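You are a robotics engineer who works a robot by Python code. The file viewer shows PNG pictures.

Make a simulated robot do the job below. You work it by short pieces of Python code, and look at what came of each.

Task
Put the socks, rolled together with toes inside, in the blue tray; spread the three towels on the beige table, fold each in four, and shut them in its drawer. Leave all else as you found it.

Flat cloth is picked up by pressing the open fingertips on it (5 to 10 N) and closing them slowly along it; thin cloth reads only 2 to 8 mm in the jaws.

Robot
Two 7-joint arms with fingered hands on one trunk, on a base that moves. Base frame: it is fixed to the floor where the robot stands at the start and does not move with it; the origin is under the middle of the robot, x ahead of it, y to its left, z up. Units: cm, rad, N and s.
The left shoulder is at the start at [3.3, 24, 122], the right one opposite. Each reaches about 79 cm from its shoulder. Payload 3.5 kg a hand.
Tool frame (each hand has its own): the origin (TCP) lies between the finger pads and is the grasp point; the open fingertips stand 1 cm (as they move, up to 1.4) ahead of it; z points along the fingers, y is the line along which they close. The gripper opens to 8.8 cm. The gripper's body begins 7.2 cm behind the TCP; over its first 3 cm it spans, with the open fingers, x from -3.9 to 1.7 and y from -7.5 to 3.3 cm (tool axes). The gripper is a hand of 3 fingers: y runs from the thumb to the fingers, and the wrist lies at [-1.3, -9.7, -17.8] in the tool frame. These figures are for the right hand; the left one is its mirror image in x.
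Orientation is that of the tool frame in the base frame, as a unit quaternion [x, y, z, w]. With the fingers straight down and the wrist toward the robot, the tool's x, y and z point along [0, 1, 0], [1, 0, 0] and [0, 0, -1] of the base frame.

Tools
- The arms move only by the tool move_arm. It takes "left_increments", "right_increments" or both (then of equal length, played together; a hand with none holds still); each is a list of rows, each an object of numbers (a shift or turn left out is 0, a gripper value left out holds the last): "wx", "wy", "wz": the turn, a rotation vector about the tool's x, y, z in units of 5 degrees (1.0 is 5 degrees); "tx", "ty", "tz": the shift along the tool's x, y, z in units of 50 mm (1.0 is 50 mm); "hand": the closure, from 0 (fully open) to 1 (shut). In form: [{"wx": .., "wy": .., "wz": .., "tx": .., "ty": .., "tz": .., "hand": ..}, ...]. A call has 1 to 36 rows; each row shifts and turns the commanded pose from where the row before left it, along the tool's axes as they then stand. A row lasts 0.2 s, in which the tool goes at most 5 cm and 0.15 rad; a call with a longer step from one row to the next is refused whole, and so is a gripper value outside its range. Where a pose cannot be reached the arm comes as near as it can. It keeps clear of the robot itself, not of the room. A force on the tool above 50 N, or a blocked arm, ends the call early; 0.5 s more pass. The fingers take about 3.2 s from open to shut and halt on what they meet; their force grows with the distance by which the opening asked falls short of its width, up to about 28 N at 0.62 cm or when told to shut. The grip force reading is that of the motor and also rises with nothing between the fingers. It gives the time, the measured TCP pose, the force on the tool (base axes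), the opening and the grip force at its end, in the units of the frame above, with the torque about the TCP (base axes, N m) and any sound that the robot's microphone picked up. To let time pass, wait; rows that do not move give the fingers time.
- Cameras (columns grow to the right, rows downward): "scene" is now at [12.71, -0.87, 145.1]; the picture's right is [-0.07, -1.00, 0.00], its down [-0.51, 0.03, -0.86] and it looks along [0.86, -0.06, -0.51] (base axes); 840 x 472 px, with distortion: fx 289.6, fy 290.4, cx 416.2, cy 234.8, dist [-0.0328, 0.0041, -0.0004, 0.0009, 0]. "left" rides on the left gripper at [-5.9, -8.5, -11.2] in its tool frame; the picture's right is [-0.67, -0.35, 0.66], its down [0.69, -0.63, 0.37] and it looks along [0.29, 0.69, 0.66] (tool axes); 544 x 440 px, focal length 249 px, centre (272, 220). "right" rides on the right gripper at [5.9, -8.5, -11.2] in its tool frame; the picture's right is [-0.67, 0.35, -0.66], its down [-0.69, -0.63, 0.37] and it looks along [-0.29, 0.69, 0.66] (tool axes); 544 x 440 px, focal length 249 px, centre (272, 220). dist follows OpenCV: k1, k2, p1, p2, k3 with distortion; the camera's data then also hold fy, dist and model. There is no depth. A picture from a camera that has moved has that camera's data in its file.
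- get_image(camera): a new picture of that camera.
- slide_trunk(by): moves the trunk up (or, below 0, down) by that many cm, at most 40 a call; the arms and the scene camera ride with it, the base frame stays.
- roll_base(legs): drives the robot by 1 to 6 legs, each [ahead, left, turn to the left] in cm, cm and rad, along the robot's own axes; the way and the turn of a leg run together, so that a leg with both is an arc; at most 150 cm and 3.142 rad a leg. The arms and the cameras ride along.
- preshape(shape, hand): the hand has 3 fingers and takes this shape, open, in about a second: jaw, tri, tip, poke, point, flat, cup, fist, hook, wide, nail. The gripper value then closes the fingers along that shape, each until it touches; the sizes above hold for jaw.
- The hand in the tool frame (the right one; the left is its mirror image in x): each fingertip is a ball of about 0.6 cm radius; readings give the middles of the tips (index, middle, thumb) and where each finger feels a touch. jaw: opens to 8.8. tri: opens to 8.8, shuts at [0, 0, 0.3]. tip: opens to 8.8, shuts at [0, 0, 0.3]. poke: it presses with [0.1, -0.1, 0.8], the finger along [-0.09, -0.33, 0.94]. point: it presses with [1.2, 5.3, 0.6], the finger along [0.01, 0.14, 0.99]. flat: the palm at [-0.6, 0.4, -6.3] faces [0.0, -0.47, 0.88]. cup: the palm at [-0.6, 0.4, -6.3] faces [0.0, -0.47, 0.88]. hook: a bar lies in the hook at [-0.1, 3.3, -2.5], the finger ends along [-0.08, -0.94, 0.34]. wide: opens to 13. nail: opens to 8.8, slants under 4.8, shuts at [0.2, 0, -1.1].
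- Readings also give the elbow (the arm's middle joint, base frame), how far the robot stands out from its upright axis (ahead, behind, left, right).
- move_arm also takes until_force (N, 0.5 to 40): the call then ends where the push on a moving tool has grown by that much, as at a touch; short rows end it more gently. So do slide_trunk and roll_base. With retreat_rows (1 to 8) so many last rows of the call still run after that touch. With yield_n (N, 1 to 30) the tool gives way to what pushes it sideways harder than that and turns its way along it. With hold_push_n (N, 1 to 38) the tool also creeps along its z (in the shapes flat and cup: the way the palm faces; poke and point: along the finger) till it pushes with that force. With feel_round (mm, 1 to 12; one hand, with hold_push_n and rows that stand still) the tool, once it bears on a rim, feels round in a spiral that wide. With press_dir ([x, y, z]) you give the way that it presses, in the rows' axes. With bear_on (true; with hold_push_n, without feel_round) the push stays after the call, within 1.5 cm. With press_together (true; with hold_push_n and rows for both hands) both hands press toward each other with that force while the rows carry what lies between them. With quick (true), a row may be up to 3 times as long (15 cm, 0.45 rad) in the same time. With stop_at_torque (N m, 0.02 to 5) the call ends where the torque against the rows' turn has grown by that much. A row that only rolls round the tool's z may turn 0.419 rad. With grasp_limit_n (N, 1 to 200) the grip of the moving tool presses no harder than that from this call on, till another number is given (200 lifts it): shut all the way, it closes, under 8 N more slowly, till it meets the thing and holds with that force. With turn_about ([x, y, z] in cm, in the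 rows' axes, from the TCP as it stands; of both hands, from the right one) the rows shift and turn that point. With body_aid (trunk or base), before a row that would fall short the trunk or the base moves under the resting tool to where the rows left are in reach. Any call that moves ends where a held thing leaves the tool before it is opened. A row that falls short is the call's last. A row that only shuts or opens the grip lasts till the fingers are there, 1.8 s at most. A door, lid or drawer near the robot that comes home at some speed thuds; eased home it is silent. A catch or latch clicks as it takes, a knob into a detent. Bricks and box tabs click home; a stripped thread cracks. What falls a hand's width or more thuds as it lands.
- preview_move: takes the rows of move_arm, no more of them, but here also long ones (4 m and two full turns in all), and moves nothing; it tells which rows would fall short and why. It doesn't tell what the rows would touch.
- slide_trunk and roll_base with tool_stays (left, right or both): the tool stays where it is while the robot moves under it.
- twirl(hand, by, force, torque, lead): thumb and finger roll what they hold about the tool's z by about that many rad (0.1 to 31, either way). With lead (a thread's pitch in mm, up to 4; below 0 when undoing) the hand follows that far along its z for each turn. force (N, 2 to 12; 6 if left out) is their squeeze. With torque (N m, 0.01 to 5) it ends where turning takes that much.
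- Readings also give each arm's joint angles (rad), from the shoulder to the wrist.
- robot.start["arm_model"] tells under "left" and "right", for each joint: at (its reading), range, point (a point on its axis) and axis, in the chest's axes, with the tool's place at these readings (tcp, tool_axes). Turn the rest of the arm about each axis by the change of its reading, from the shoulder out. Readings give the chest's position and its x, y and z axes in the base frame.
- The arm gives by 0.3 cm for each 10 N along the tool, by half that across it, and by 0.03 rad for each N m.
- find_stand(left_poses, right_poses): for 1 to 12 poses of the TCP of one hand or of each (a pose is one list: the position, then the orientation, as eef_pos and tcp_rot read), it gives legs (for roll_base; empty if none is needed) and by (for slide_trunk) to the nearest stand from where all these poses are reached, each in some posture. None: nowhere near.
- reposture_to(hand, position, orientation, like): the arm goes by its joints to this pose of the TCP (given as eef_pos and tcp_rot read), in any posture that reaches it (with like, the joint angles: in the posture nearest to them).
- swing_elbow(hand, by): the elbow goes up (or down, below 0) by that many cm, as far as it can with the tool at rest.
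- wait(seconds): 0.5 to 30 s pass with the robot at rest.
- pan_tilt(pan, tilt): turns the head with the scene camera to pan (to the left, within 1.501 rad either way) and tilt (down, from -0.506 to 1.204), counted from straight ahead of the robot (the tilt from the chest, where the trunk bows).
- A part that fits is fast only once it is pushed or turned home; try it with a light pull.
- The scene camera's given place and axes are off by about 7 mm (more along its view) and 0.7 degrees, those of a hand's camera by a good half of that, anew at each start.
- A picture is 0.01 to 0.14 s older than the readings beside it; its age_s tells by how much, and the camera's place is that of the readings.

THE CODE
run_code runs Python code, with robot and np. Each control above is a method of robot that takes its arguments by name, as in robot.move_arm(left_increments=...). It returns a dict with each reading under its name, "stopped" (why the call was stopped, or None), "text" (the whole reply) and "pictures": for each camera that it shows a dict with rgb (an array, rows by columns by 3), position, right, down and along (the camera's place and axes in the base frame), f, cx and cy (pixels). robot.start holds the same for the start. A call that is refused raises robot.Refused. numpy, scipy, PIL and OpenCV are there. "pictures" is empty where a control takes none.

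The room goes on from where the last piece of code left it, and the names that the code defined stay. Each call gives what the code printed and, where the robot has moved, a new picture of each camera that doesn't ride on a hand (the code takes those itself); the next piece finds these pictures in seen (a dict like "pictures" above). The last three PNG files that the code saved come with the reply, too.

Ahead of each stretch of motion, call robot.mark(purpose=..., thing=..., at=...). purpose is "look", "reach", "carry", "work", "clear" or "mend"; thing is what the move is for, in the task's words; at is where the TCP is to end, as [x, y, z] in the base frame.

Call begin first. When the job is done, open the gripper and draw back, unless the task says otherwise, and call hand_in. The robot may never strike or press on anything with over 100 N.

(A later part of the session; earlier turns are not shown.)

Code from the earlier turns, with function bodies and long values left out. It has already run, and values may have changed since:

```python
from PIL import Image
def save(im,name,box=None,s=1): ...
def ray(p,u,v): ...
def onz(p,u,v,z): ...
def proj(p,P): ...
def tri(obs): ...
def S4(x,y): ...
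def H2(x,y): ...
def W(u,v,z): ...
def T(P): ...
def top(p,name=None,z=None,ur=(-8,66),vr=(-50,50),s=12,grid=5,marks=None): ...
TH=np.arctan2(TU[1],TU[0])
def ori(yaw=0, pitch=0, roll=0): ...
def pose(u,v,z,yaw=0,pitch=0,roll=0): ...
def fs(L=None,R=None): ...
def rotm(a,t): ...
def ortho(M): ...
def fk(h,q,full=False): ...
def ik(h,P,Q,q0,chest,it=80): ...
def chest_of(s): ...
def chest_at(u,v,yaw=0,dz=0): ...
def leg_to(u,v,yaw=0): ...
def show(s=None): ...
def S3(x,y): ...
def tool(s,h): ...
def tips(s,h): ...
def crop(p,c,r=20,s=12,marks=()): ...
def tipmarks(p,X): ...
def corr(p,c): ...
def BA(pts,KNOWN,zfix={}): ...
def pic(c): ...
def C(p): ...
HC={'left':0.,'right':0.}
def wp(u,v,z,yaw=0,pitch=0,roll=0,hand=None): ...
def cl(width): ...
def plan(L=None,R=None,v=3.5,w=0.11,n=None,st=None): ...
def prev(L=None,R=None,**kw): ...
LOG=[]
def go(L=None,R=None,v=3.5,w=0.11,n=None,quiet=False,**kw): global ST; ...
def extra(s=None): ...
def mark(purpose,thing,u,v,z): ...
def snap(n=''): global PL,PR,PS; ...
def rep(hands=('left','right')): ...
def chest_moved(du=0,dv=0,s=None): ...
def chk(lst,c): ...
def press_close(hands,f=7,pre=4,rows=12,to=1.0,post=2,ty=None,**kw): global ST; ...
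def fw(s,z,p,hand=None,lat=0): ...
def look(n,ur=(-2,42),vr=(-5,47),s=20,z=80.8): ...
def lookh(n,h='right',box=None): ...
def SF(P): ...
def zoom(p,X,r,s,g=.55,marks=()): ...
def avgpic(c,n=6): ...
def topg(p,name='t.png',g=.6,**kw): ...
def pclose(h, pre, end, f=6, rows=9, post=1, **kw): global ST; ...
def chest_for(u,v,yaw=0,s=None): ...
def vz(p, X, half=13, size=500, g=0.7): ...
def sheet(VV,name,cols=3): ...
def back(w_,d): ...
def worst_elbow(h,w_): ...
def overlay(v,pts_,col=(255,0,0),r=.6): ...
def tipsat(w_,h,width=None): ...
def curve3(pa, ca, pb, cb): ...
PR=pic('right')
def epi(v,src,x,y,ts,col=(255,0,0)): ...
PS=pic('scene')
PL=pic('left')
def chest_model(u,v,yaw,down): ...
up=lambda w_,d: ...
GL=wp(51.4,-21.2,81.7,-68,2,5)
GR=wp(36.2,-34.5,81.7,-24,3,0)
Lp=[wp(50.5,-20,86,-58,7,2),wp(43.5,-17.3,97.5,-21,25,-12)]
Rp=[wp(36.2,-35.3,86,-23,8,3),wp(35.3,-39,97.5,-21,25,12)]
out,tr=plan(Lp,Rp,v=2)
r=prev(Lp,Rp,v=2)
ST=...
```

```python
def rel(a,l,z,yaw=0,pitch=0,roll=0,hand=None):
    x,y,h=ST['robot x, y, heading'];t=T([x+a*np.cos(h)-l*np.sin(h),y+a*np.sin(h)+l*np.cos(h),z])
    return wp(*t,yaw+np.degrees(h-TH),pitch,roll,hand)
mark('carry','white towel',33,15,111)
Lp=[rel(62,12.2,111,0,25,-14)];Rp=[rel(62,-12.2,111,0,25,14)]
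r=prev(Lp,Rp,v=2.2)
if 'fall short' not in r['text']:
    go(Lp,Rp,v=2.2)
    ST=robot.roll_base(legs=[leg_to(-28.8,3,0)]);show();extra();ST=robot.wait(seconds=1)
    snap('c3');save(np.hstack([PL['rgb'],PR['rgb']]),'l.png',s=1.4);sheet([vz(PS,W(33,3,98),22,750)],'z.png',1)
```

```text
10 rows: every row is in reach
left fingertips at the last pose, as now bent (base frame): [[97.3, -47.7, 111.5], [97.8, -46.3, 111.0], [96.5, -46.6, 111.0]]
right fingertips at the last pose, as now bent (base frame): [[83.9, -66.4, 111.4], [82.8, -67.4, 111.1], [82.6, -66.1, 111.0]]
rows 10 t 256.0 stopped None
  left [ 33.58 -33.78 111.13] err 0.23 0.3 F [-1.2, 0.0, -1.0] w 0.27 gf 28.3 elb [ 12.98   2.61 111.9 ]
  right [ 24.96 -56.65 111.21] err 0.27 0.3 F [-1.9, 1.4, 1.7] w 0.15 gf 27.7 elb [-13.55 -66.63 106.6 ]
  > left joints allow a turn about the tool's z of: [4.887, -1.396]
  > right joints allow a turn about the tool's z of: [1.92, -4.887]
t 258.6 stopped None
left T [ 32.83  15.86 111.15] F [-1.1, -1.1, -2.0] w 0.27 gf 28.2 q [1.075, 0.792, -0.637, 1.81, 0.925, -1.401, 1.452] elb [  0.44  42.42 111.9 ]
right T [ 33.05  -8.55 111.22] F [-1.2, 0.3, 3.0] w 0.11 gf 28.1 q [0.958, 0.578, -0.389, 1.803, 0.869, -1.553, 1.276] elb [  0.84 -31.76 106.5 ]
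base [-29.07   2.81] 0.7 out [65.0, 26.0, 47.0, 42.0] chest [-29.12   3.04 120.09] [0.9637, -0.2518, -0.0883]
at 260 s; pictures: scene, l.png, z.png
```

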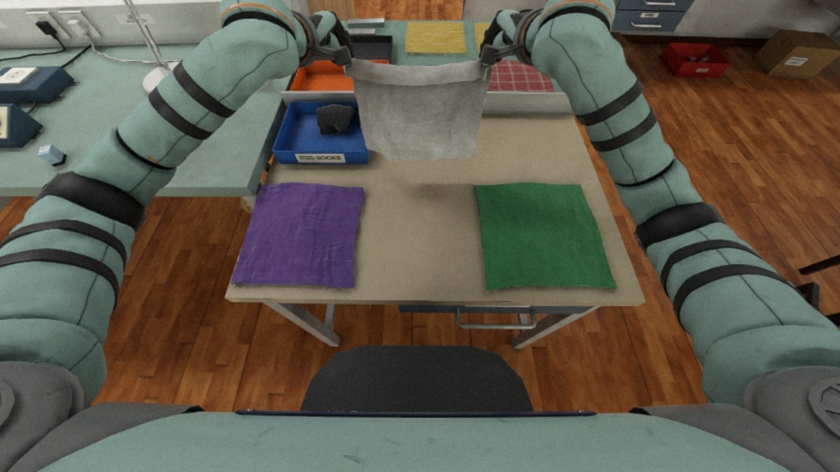

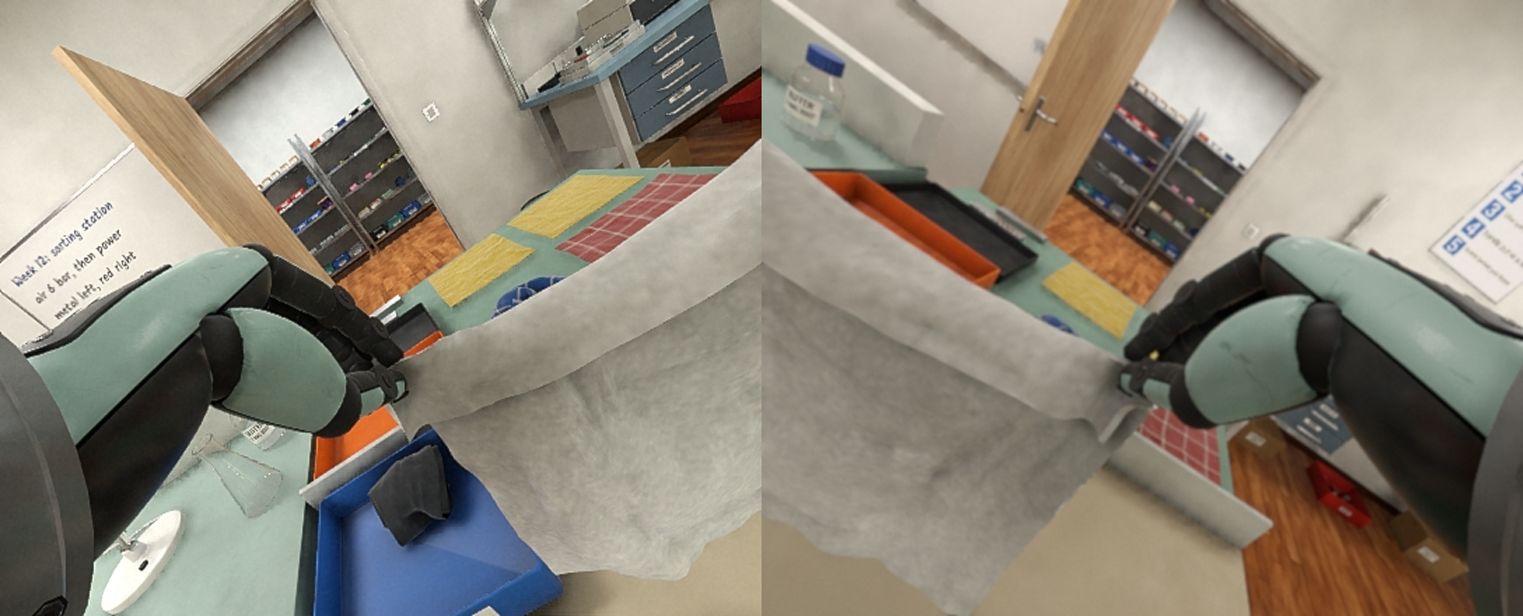

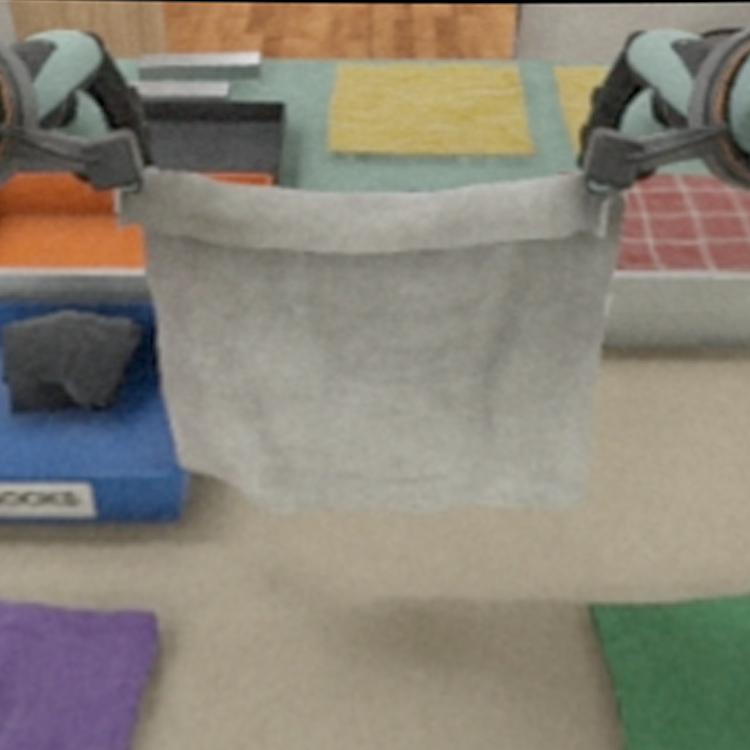

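```python
import inspect
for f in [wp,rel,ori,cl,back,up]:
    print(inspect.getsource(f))
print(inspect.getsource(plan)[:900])
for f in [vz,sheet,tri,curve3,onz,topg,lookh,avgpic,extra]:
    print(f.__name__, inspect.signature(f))
snap('c2_0')
save(PS['rgb'],'s.png',s=1.6)
save(np.hstack([PL['rgb'],PR['rgb']]),'l.png',s=1.4)
top(PS,'t.png',z=80.4,ur=(-8,62),vr=(-48,48),s=12)
print(ST['text'])
```

```text
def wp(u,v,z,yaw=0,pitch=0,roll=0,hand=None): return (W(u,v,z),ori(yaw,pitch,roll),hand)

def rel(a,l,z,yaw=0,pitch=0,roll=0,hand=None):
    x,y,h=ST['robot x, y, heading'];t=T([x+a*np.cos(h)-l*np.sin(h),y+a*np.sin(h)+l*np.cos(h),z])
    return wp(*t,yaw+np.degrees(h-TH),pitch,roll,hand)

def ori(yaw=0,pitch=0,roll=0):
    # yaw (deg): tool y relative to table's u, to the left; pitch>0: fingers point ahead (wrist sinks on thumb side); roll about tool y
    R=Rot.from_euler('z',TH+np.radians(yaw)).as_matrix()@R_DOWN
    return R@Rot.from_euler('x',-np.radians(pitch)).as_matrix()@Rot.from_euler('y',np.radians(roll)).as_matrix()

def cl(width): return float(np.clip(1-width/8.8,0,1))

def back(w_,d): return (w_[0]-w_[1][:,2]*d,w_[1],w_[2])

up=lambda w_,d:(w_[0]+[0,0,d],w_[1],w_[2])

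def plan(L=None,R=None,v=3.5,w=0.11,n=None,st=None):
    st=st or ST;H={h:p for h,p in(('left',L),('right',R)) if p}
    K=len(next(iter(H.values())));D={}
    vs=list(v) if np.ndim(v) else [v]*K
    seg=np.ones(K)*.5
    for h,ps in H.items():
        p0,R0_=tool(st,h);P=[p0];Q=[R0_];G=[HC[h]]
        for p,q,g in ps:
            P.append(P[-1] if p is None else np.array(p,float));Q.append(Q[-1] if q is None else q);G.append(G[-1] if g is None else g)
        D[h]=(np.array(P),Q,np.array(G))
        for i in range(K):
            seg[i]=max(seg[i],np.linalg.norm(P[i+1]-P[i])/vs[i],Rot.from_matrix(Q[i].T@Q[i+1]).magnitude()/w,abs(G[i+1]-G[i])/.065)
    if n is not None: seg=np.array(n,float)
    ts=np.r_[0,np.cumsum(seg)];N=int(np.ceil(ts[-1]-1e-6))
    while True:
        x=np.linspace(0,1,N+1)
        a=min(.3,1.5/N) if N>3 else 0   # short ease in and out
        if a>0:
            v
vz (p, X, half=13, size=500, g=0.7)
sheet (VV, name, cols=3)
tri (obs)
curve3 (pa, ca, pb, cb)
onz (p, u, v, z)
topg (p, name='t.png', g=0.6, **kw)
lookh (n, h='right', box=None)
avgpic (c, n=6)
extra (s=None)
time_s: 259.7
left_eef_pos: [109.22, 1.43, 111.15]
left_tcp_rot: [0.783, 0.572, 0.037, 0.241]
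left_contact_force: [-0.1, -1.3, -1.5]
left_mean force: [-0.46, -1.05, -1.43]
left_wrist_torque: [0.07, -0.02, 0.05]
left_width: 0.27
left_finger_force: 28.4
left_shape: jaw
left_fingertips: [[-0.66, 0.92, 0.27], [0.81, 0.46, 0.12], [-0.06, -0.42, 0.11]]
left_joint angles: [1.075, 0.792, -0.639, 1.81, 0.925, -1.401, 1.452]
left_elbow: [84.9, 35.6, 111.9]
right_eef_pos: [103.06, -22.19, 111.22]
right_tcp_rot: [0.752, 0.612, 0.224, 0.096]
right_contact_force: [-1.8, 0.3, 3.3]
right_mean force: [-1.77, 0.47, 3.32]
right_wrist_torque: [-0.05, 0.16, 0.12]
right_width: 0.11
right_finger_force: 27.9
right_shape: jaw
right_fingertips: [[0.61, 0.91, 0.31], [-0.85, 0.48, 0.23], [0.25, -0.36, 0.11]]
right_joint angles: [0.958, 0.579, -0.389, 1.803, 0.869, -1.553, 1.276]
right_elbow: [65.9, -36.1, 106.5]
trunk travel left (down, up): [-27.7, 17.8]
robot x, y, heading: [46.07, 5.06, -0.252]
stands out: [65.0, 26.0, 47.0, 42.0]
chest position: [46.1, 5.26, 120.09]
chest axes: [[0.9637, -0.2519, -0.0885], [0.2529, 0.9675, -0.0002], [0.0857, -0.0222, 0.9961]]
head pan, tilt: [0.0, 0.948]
at 262 s; pictures: s.png, l.png, t.png
```

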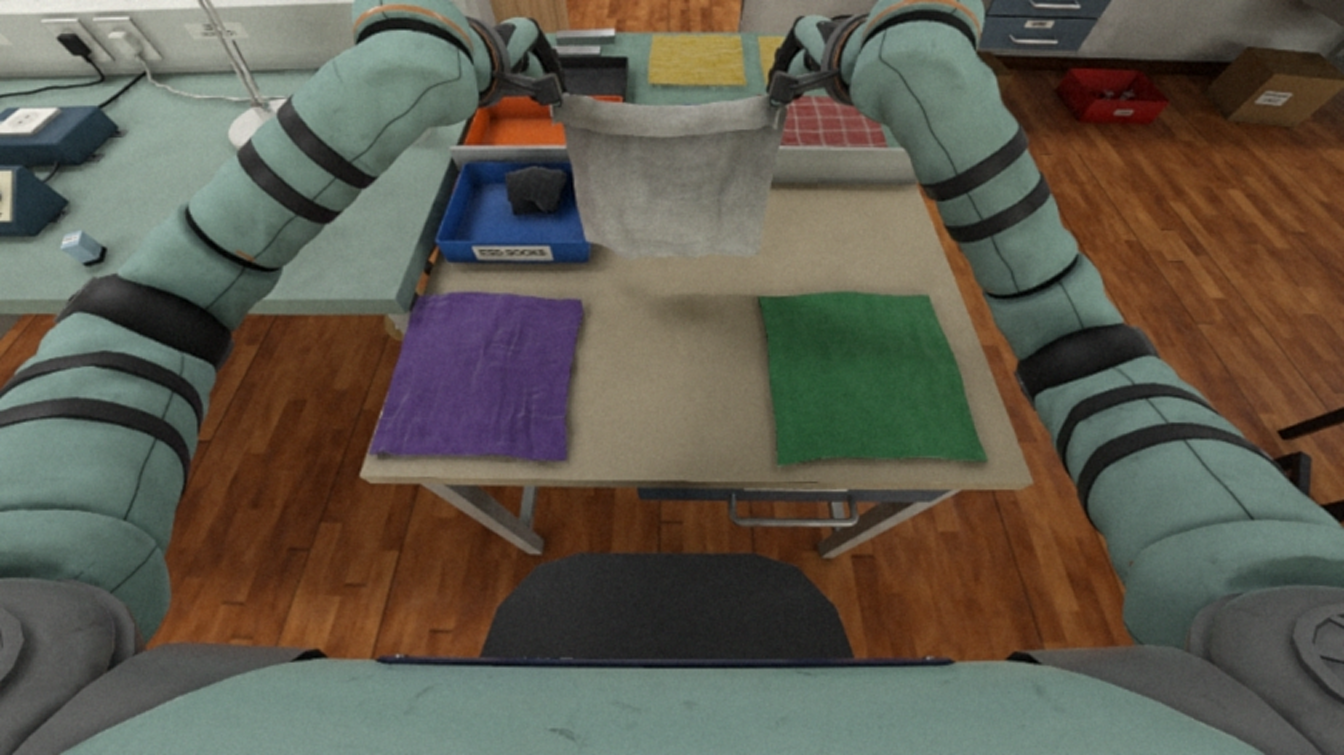

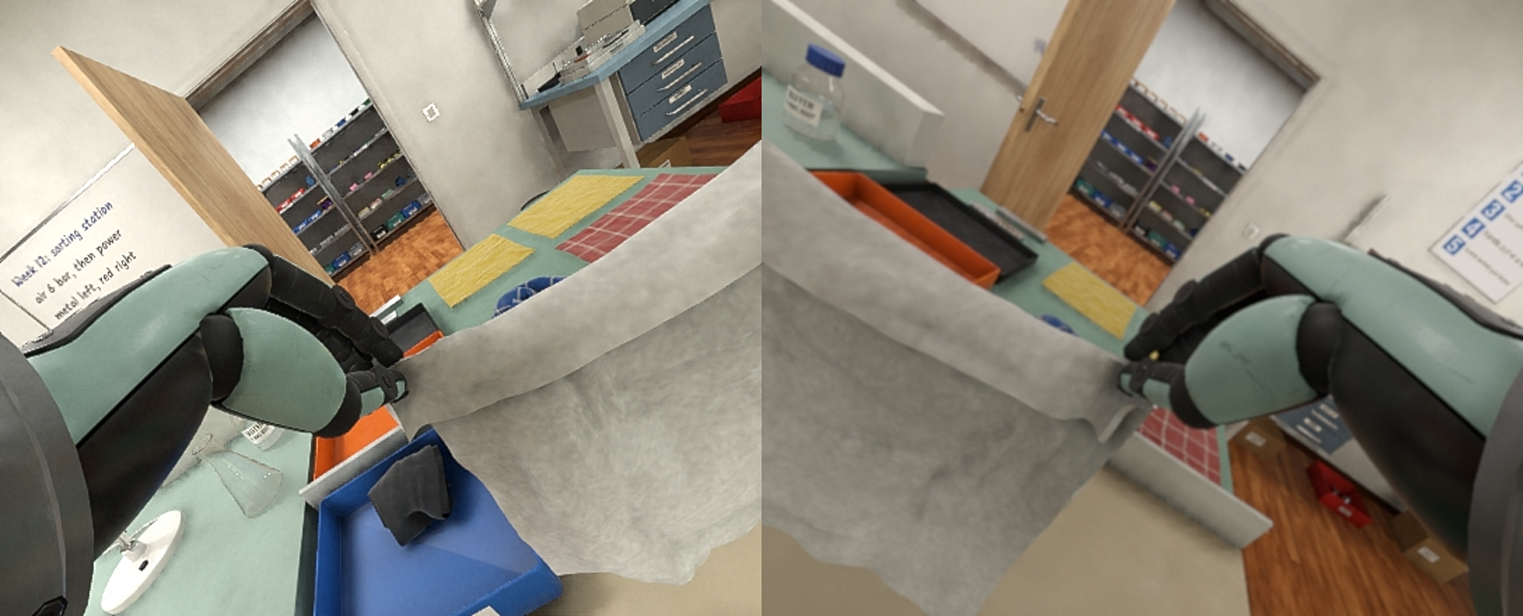

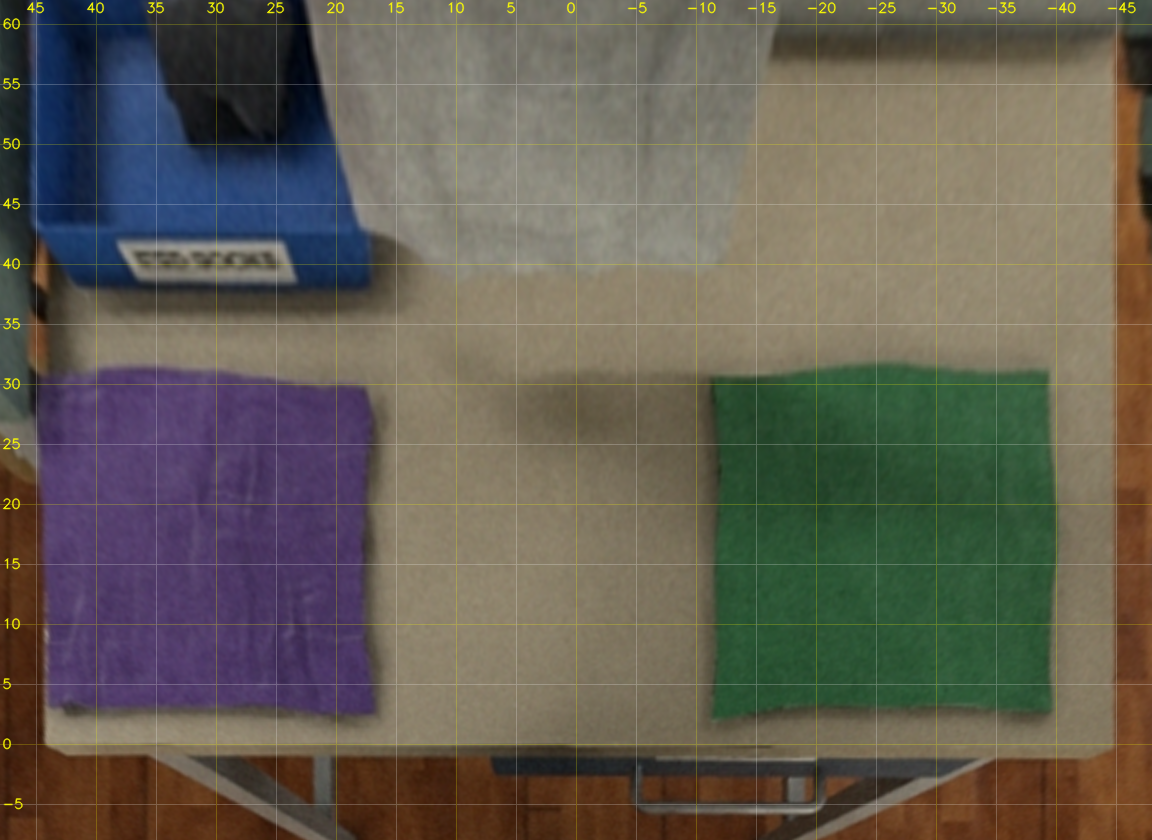

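```python
path=[(32.5,108.5,25),(31,104.4,25),(23.5,98.8,22),(15.5,91,16),(10.2,85.2,10),(7.2,82,7)]
Lp=[wp(u,15.1,z,0,p,-14*(1-i/7)) for i,(u,z,p) in enumerate(path)]
Rp=[wp(u,-9.3,z,0,p,14*(1-i/7)) for i,(u,z,p) in enumerate(path)]
vv=[2.2,2,2.5,2.5,2,1.3]
r=prev(Lp,Rp,v=vv)
print(worst_elbow('left',Lp[-1]),worst_elbow('right',Rp[-1]))
print(tipsat(Lp[-1],'left'),tipsat(Rp[-1],'right'))
# camera spacing at the end
for h,w_ in (('left',Lp[-1]),('right',Rp[-1])):
    print(T(w_[0]+w_[1]@np.array([5.9 if h=='right' else -5.9,-8.5,-11.2])))
```

```text
19 rows: every row is in reach
left fingertips at the last pose, as now bent (base frame): [[85.1, 6.7, 81.9], [84.9, 8.2, 81.8], [83.9, 7.6, 81.8]]
right fingertips at the last pose, as now bent (base frame): [[79.1, -15.6, 81.7], [78.3, -16.9, 81.7], [77.7, -15.7, 81.8]]
('wrist', array([-4.58, 17.64, 98.35]), 'd', np.float64(31.3), 'low elbow', array([-30.81,  29.88,  90.47])) ('wrist', array([ -4.58, -11.84,  98.35]), 'd', np.float64(30.8), 'low elbow', array([-31.07, -23.69,  90.75]))
[[85.02  6.56 81.89]
 [84.96  8.11 81.88]
 [83.88  7.5  81.84]] [[ 78.98 -15.72  81.85]
 [ 78.19 -17.02  81.77]
 [ 77.64 -15.75  81.86]]
[-2.65 10.   92.46]
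[-2.65 -4.2  92.46]
at 262 s; pictures: scene
```

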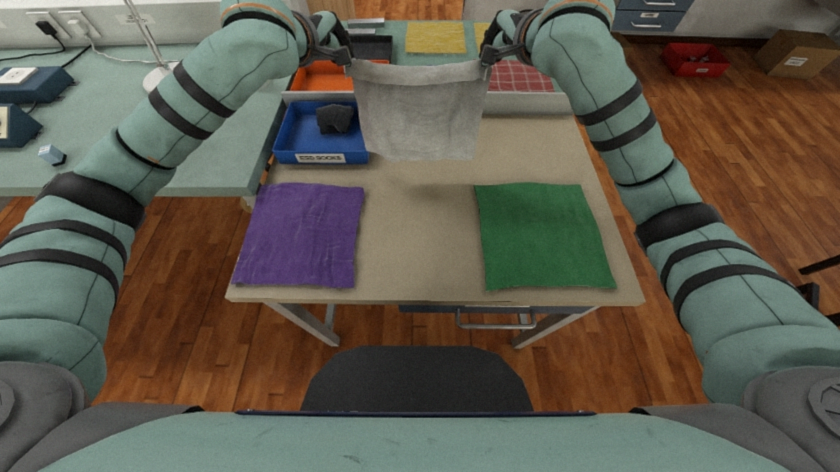

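```python
mark('work','spread the white towel',7.2,2.9,82)
go(Lp,Rp,v=vv)
look('w_laid',ur=(-4,44),vr=(-24,28),s=20,z=80.5)
```

```text
rows 19 t 266.5 stopped None
  left [ 7.14 15.24 82.03] err 0.15 0.3 F [1.1, 0.6, -0.6] w 0.23 gf 28.6 elb [-15.64  44.38  97.1 ]
  right [ 7.25 -9.14 81.94] err 0.17 0.3 F [-1.8, 1.3, 0.3] w 0.11 gf 27.9 elb [-20.69 -34.89  93.4 ]
  > left joints allow a turn about the tool's z of: [4.363, -1.222]
  > right joints allow a turn about the tool's z of: [1.047, -1.396]
at 267 s; pictures: scene, l.png, t.png
```

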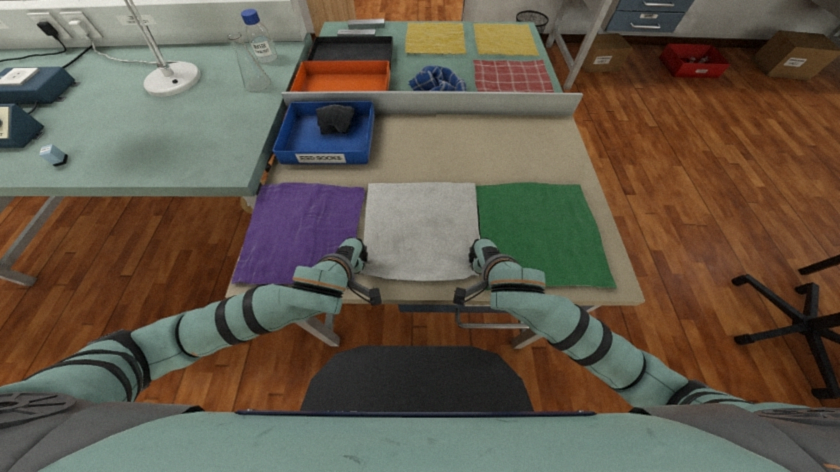

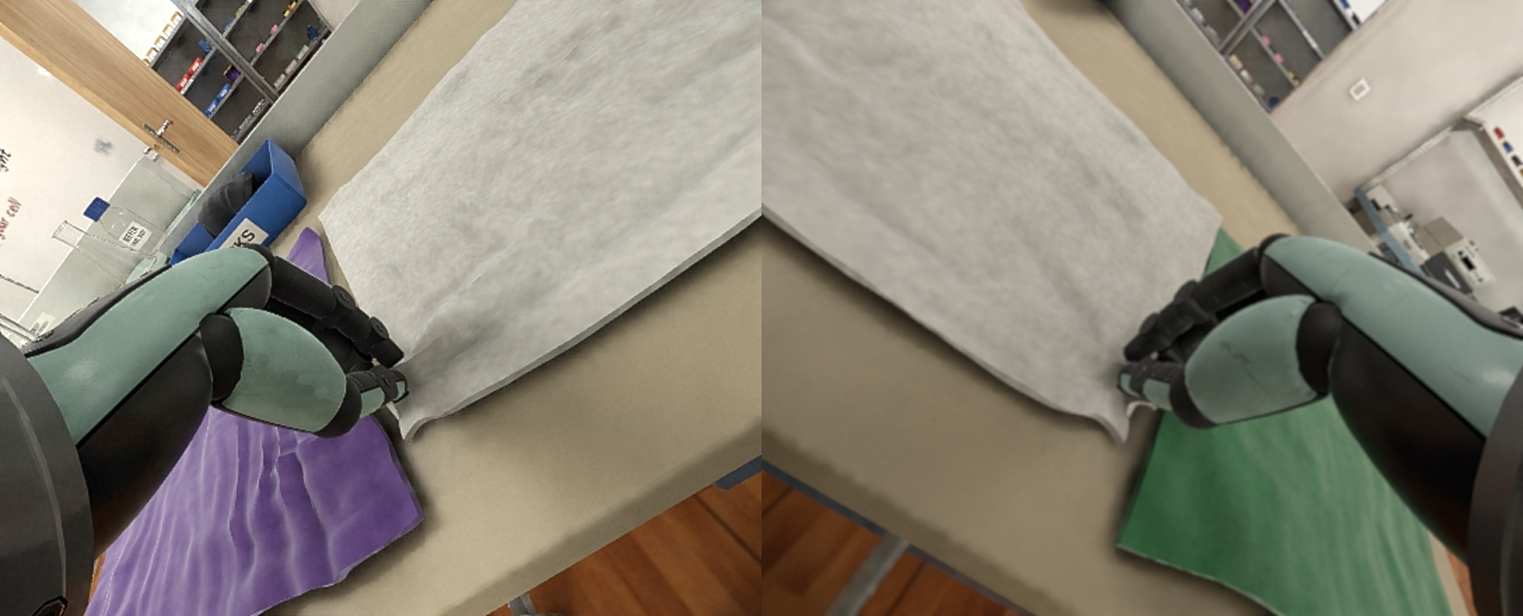

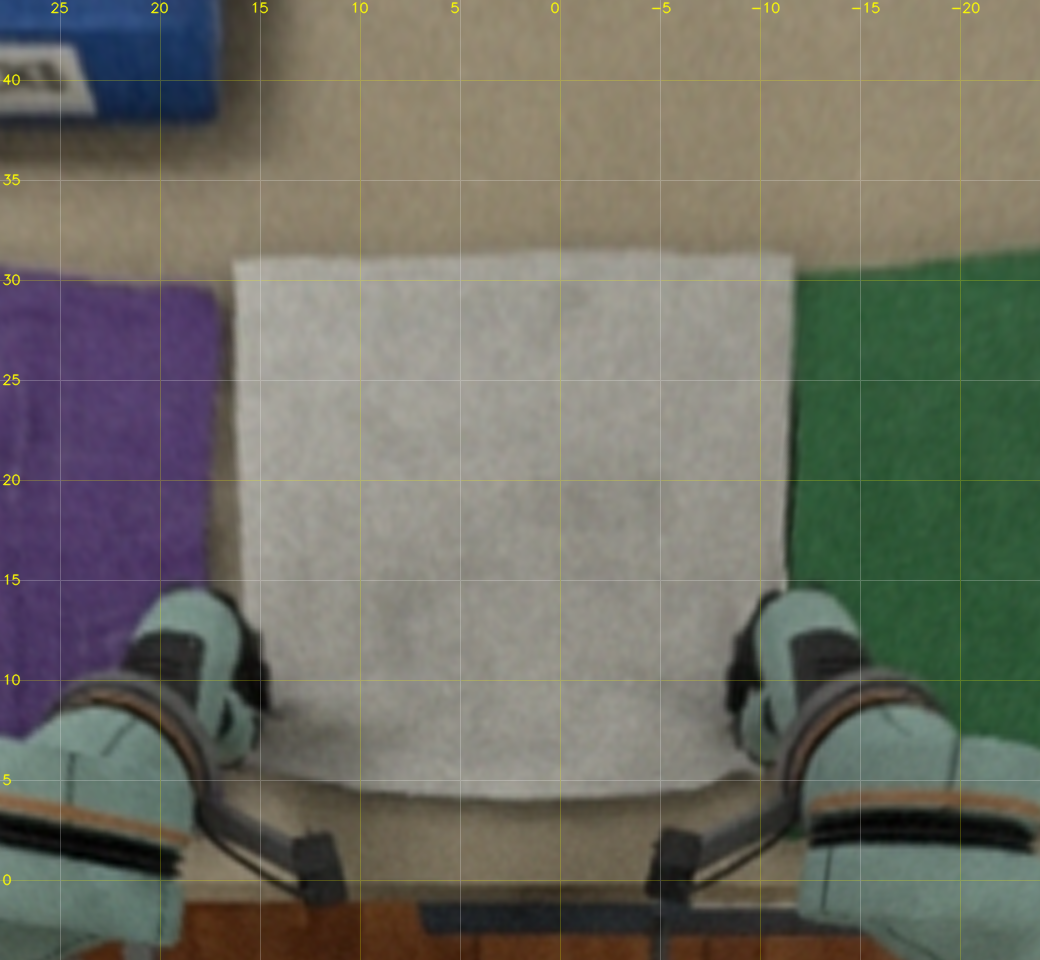

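```python
Lp=[wp(7.0,15.15,81.7,0,5,-3),wp(5.5,15.15,81.75,0,5,-3,hand=cl(3.2)),wp(5.6,15.15,84,0,5,-3),wp(9,15.0,88,0,5,-3,hand=cl(2.7))]
Rp=[wp(7.1,-9.2,81.7,0,5,3),wp(5.6,-9.2,81.75,0,5,3,hand=cl(3.2)),wp(5.7,-9.2,84,0,5,3),wp(9,-9.4,88,0,5,3,hand=cl(2.7))]
r=prev(Lp,Rp,v=[1.3,1,1.6,2.5])
if 'fall short' not in r['text']:
    mark('clear','white towel',9,2.9,88)
    go(Lp,Rp,v=[1.3,1,1.6,2.5])
    look('w_free',ur=(-4,40),vr=(-46,46),s=14,z=80.5)
```

```text
10 rows: every row is in reach
left fingertips at the last pose, as now bent (base frame): [[86.8, 6.0, 87.8], [86.7, 7.5, 87.7], [85.6, 6.9, 87.8]]
right fingertips at the last pose, as now bent (base frame): [[80.7, -16.3, 87.7], [79.9, -17.6, 87.8], [79.3, -16.4, 87.9]]
rows 10 t 269.0 stopped None
  left [ 8.97 14.95 87.95] err 0.07 0.3 F [-2.2, 0.9, -2.4] w 2.74 gf 0.0 elb [-12.86  42.55  97.  ]
  right [ 8.94 -9.39 88.09] err 0.11 0.4 F [-1.9, 1.8, 1.5] w 2.55 gf 0.1 elb [-18.05 -32.42  92.7 ]
  > left joints allow a turn about the tool's z of: [5.585, -1.047]
  > right joints allow a turn about the tool's z of: [0.873, -5.585]
at 269 s; pictures: scene, l.png, t.png
```

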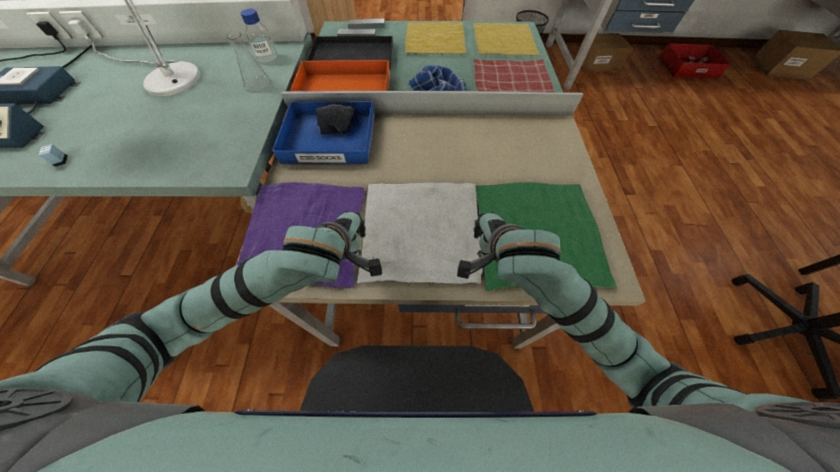

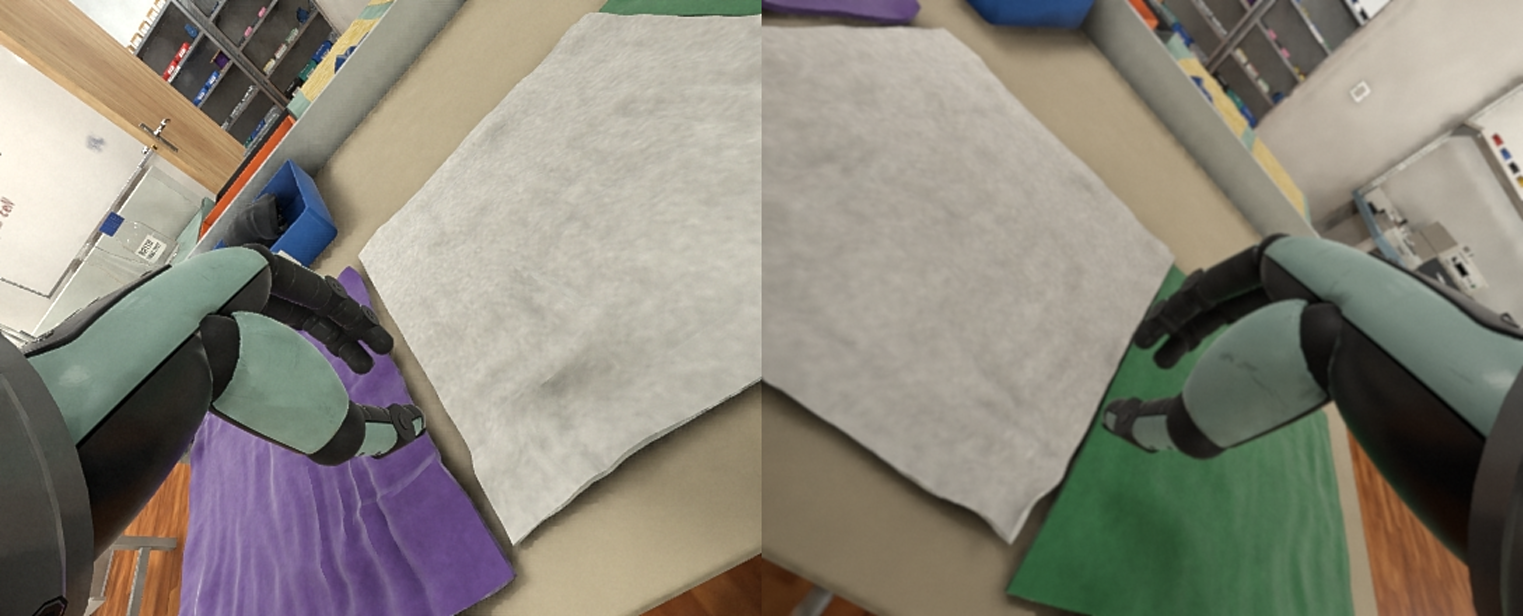

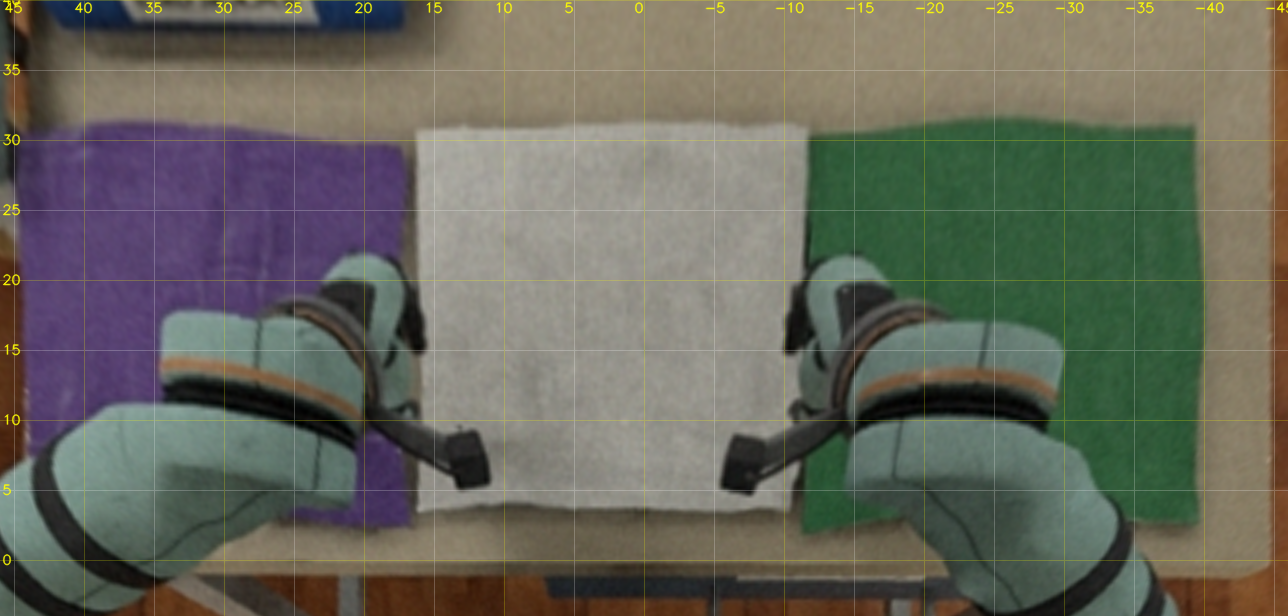

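```python
def lp(x,y): return (x/1.4,y/1.4)
def rp(x,y): return ((x-762)/1.4,y/1.4)
print('FL',tri([(PL,*lp(360,258)),(PR,*rp(943,28))]) if False else '')
for n_,p,px in [('FL',PL,lp(360,258)),('FL',PR,rp(943,28)),('FR',PL,lp(587,13)),('FR',PR,rp(1174,260)),('NL',PL,lp(513,543)),('NR',PR,rp(1008,543))]:
    print(n_,T(onz(p,*px,80.5)))
a=top(PL,z=80.5,ur=(0,36),vr=(-16,21),s=18);b=top(PR,z=80.5,ur=(0,36),vr=(-16,21),s=18)
save(np.hstack([a,b]),'h.png')
```

```text
FL 
FL [30.01 16.23 80.5 ]
FL [30.67 16.57 80.5 ]
FR [ 31.39 -12.51  80.5 ]
FR [ 31.19 -11.97  80.5 ]
NL [ 3.28 16.16 80.5 ]
NR [  3.09 -10.4   80.5 ]
at 269 s; pictures: h.png
```

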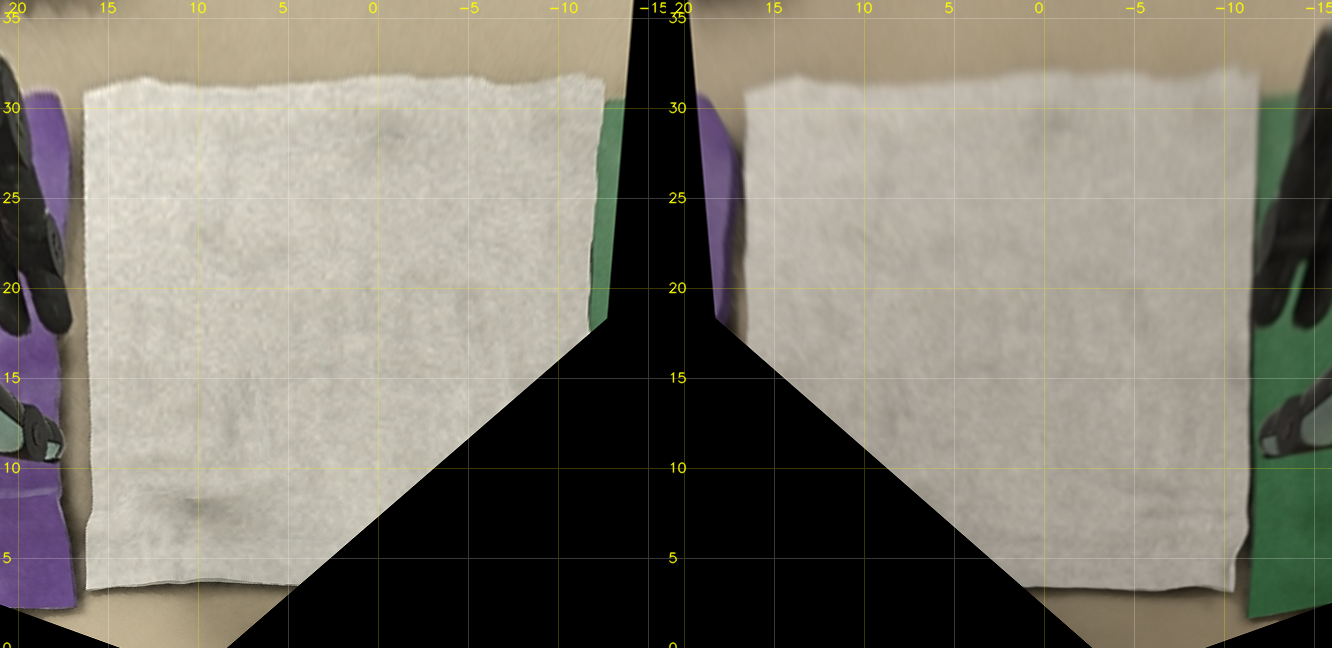

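```python
Lp=[wp(22,14.5,87.5,0,4,-1),wp(27.6,14.2,84,0,2.5,0),wp(27.9,14.2,81.8,0,2.5,0)]
Rp=[wp(22.3,-9.6,87.5,0,4,1),wp(28,-9.6,84,0,2.5,0),wp(28.3,-9.6,81.8,0,2.5,0)]
r=prev(Lp,Rp,v=[3.5,2.5,1.3])
if 'fall short' not in r['text']:
    mark('reach','white towel',28.1,2.3,81.8)
    go(Lp,Rp,v=[3.5,2.5,1.3])
    snap('w_far')
    print([T(x) for x in tips(ST,'left')],[T(x) for x in tips(ST,'right')])
    save(np.hstack([PL['rgb'],PR['rgb']]),'l.png',s=1.4)
    a=top(PL,z=80.5,ur=(20,36),vr=(4,21),s=36,grid=2,marks=[T(x) for x in tips(ST,'left')]);b=top(PR,z=80.5,ur=(20,36),vr=(-16,1),s=36,grid=2,marks=[T(x) for x in tips(ST,'right')])
    save(np.hstack([a,b]),'h.png')
```

```text
9 rows: every row is in reach
left fingertips at the last pose, as now bent (base frame): [[105.9, 0.2, 81.6], [106.2, 1.6, 81.6], [102.2, 1.7, 81.4]]
right fingertips at the last pose, as now bent (base frame): [[100.2, -22.0, 81.5], [99.8, -23.3, 81.4], [96.3, -21.4, 81.3]]
rows 9 t 271.2 stopped None
  left [27.97 14.26 81.76] err 0.1 0.2 F [-1.1, -0.9, 0.8] w 2.74 gf 0.0 elb [ -2.91  36.02 101.  ]
  right [28.36 -9.65 81.71] err 0.12 0.4 F [-0.7, -0.1, 0.1] w 2.55 gf 0.1 elb [ -5.24 -28.43  97.7 ]
  > left joints allow a turn about the tool's z of: [1.745, -1.571]
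  > right joints allow a turn about the tool's z of: [1.571, -1.745]
[array([29.85, 13.76, 81.52]), array([29.94, 15.21, 81.52]), array([25.99, 14.18, 81.4 ])] [array([30.32, -9.14, 81.48]), array([ 30.28, -10.57,  81.3 ]), array([26.4 , -9.7 , 81.32])]
at 271 s; pictures: scene, l.png, h.png
```

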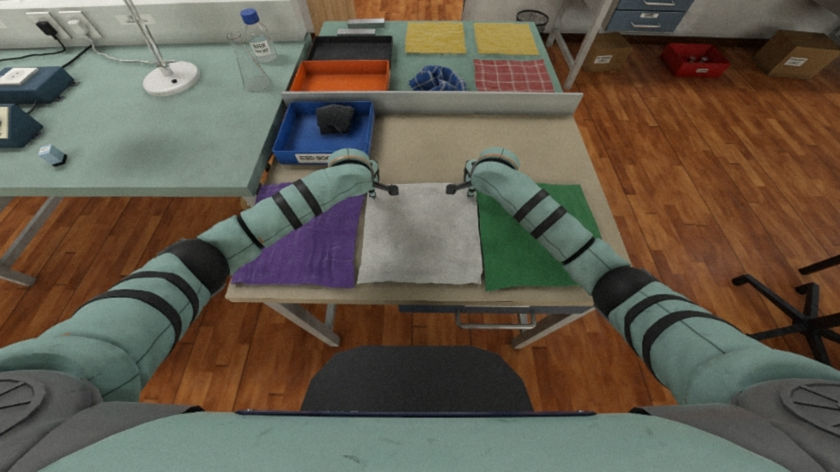

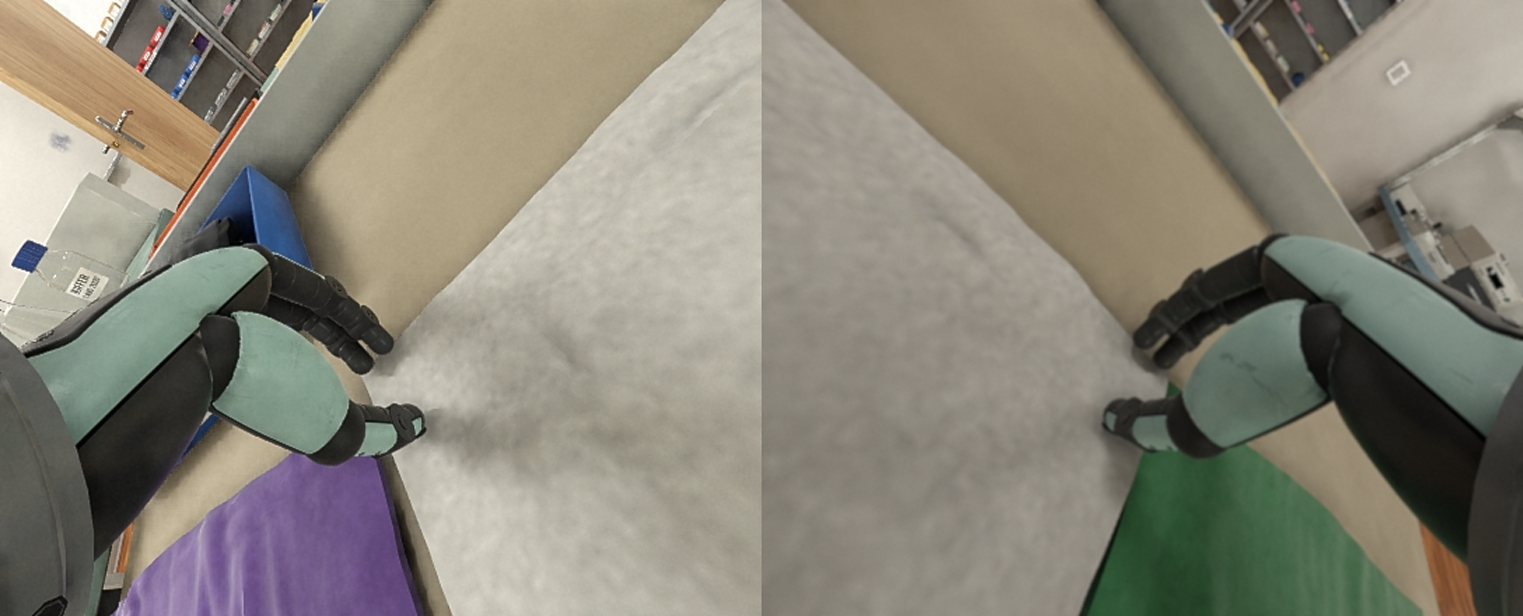

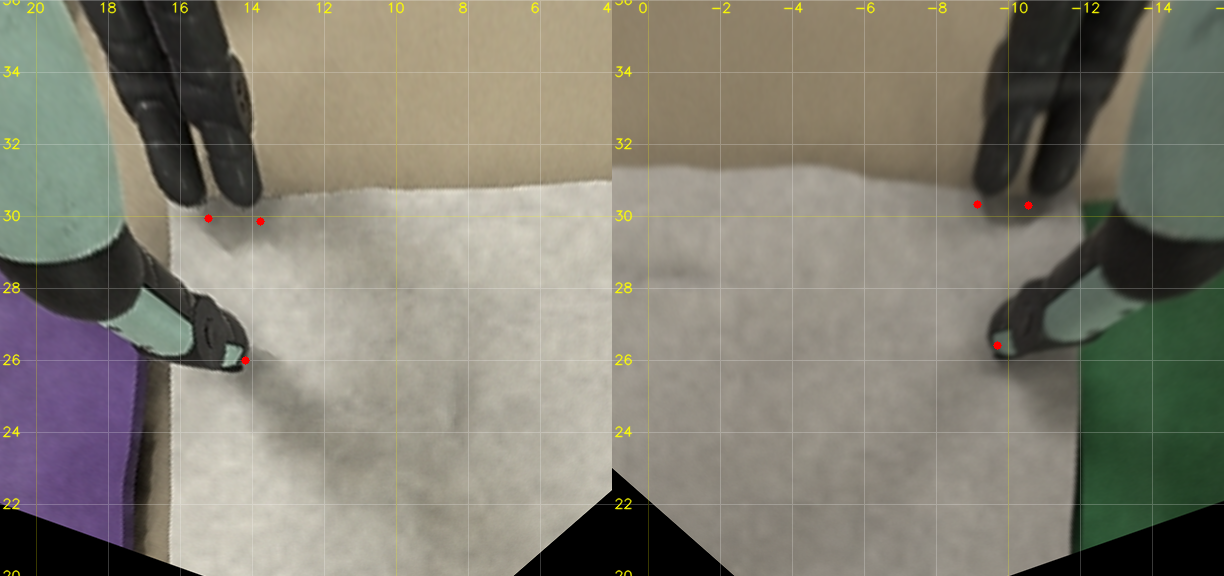

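```python
def pinch(hands,f=7,pre=4,rows=7,post=1,to=1.0,d0={},ty={},**kw):
    # d0: (tx,ty) cm shift in the first two rows while it settles
    global ST
    a={}
    for h in hands:
        dx,dy=d0.get(h,(0,0));d=ty.get(h,0.)/5/rows
        a[h+'_increments']=[dict(tx=dx/10,ty=dy/10)]*2+[dict(tz=0.)]*(pre-2)+[dict(ty=float(d),hand=float(HC[h]+(to-HC[h])*(i+1)/rows)) for i in range(rows)]+[dict(tz=0.)]*post
    ST=robot.move_arm(**a,hold_push_n=f,**kw);LOG.append(ST)
    for h in hands: HC[h]=to
    rep(hands)
mark('reach','white towel',27.9,2.3,81.0)
pinch(['left','right'],d0={'left':(0,-.3),'right':(0,-.35)})
snap('w_pinch')
save(np.hstack([PL['rgb'][150:400,150:450],PR['rgb'][150:400,94:394]]),'l.png',s=2.5)
```

```text
t 275.2 stopped None
  left [27.74 14.22 81.08] F [-2.4, 0.9, 6.9] w 0.53 gf 28.0 tips [[-0.5, 0.76, 0.29], [0.88, 0.78, 0.2], [-0.02, -0.4, 0.07]]
  right [28.04 -9.6  81.15] F [-0.4, -0.5, 7.5] w 0.57 gf 27.9 tips [[0.47, 0.88, 0.31], [-0.89, 0.91, 0.16], [0.06, -0.48, 0.12]]
  > left joints allow a turn about the tool's z of: [1.745, -1.571]
  > right joints allow a turn about the tool's z of: [1.571, -1.745]
at 275 s; pictures: scene, l.png
```

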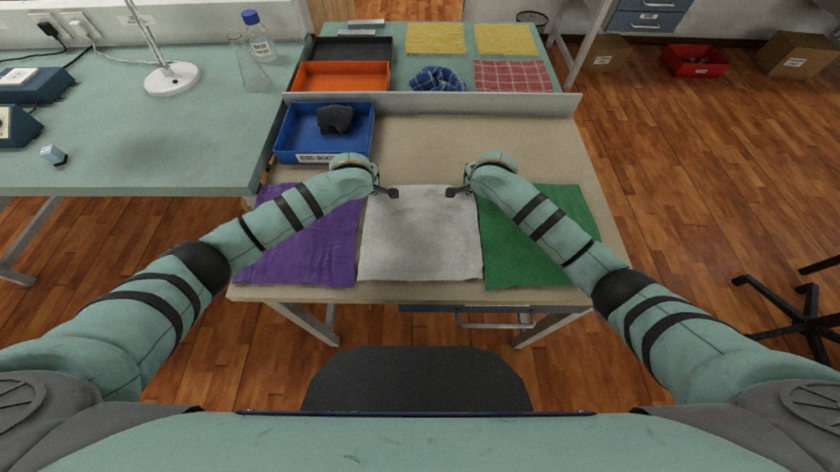

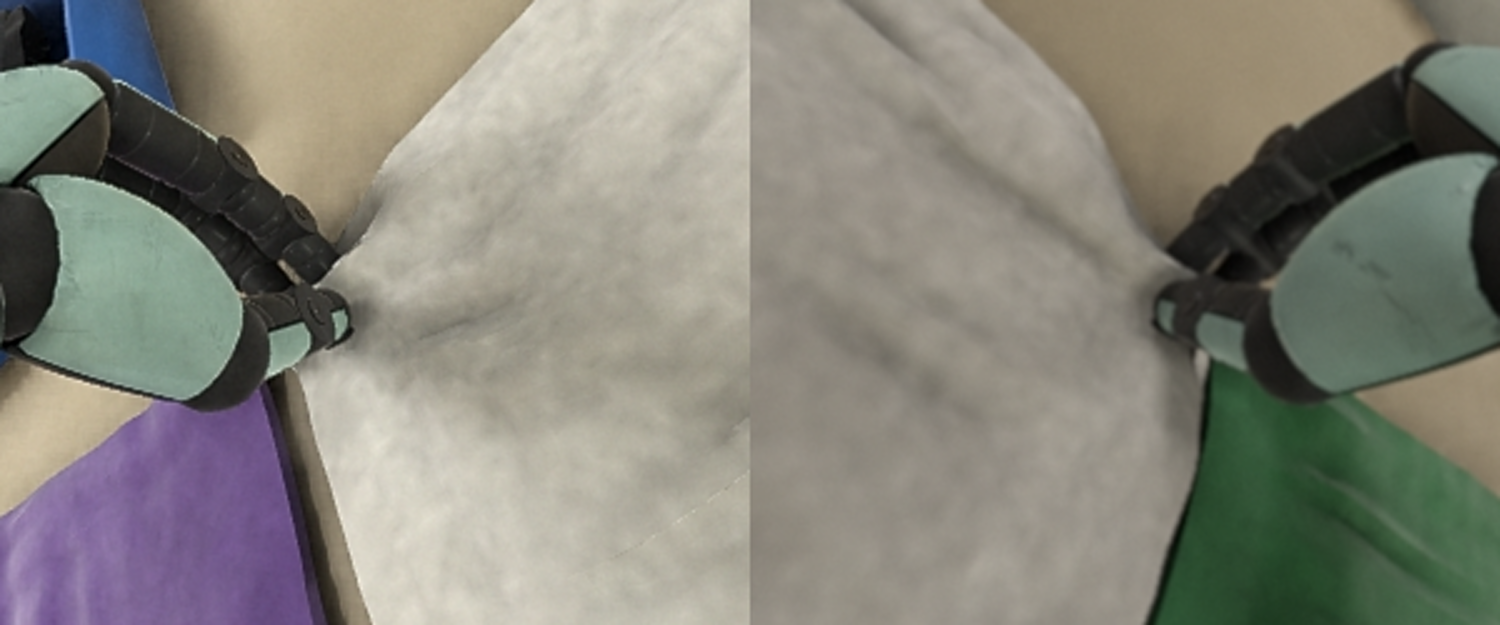

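```python
path=[(26.8,84.3,5),(22.3,88.8,13),(16.6,90.6,20),(11.5,88.2,25),(8.8,85,27)]
vL=np.linspace(14.2,14.4,5);vR=np.linspace(-9.6,-9.2,5)
Lp=[wp(u,vL[i],z,0,p,-i) for i,(u,z,p) in enumerate(path)]
Rp=[wp(u+.25*(1-i/4),vR[i],z,0,p,i) for i,(u,z,p) in enumerate(path)]
vv=[1.5,2.2,2.2,2.2,1.8]
r=prev(Lp+[wp(7,14.4,82.5,0,27,-4)],Rp+[wp(7,-9.2,82.5,0,27,4)],v=vv+[1])
if 'fall short' not in r['text']:
    mark('work','fold the white towel in half',8.8,2.6,85)
    go(Lp,Rp,v=vv)
    look('w_f1a',ur=(-4,34),vr=(-20,24),s=24,z=80.6)
```

```text
16 rows: every row is in reach
left fingertips at the last pose, as now bent (base frame): [[84.6, 6.1, 82.4], [85.0, 7.5, 82.4], [83.6, 6.8, 82.0]]
right fingertips at the last pose, as now bent (base frame): [[78.8, -15.6, 82.5], [78.3, -17.0, 82.4], [77.4, -15.7, 82.0]]
rows 13 t 278.3 stopped None
  left [ 8.79 14.4  84.75] err 0.25 0.6 F [0.4, -1.8, -0.4] w 0.46 gf 27.8 elb [-17.76  43.81  95.9 ]
  right [ 8.82 -9.12 84.78] err 0.23 0.5 F [-0.5, 1.8, 1.7] w 0.3 gf 28.1 elb [-23.3 -35.6  93.4]
  > left joints allow a turn about the tool's z of: [3.84, -1.222]
  > right joints allow a turn about the tool's z of: [0.873, -2.443]
at 278 s; pictures: scene, l.png, t.png
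```

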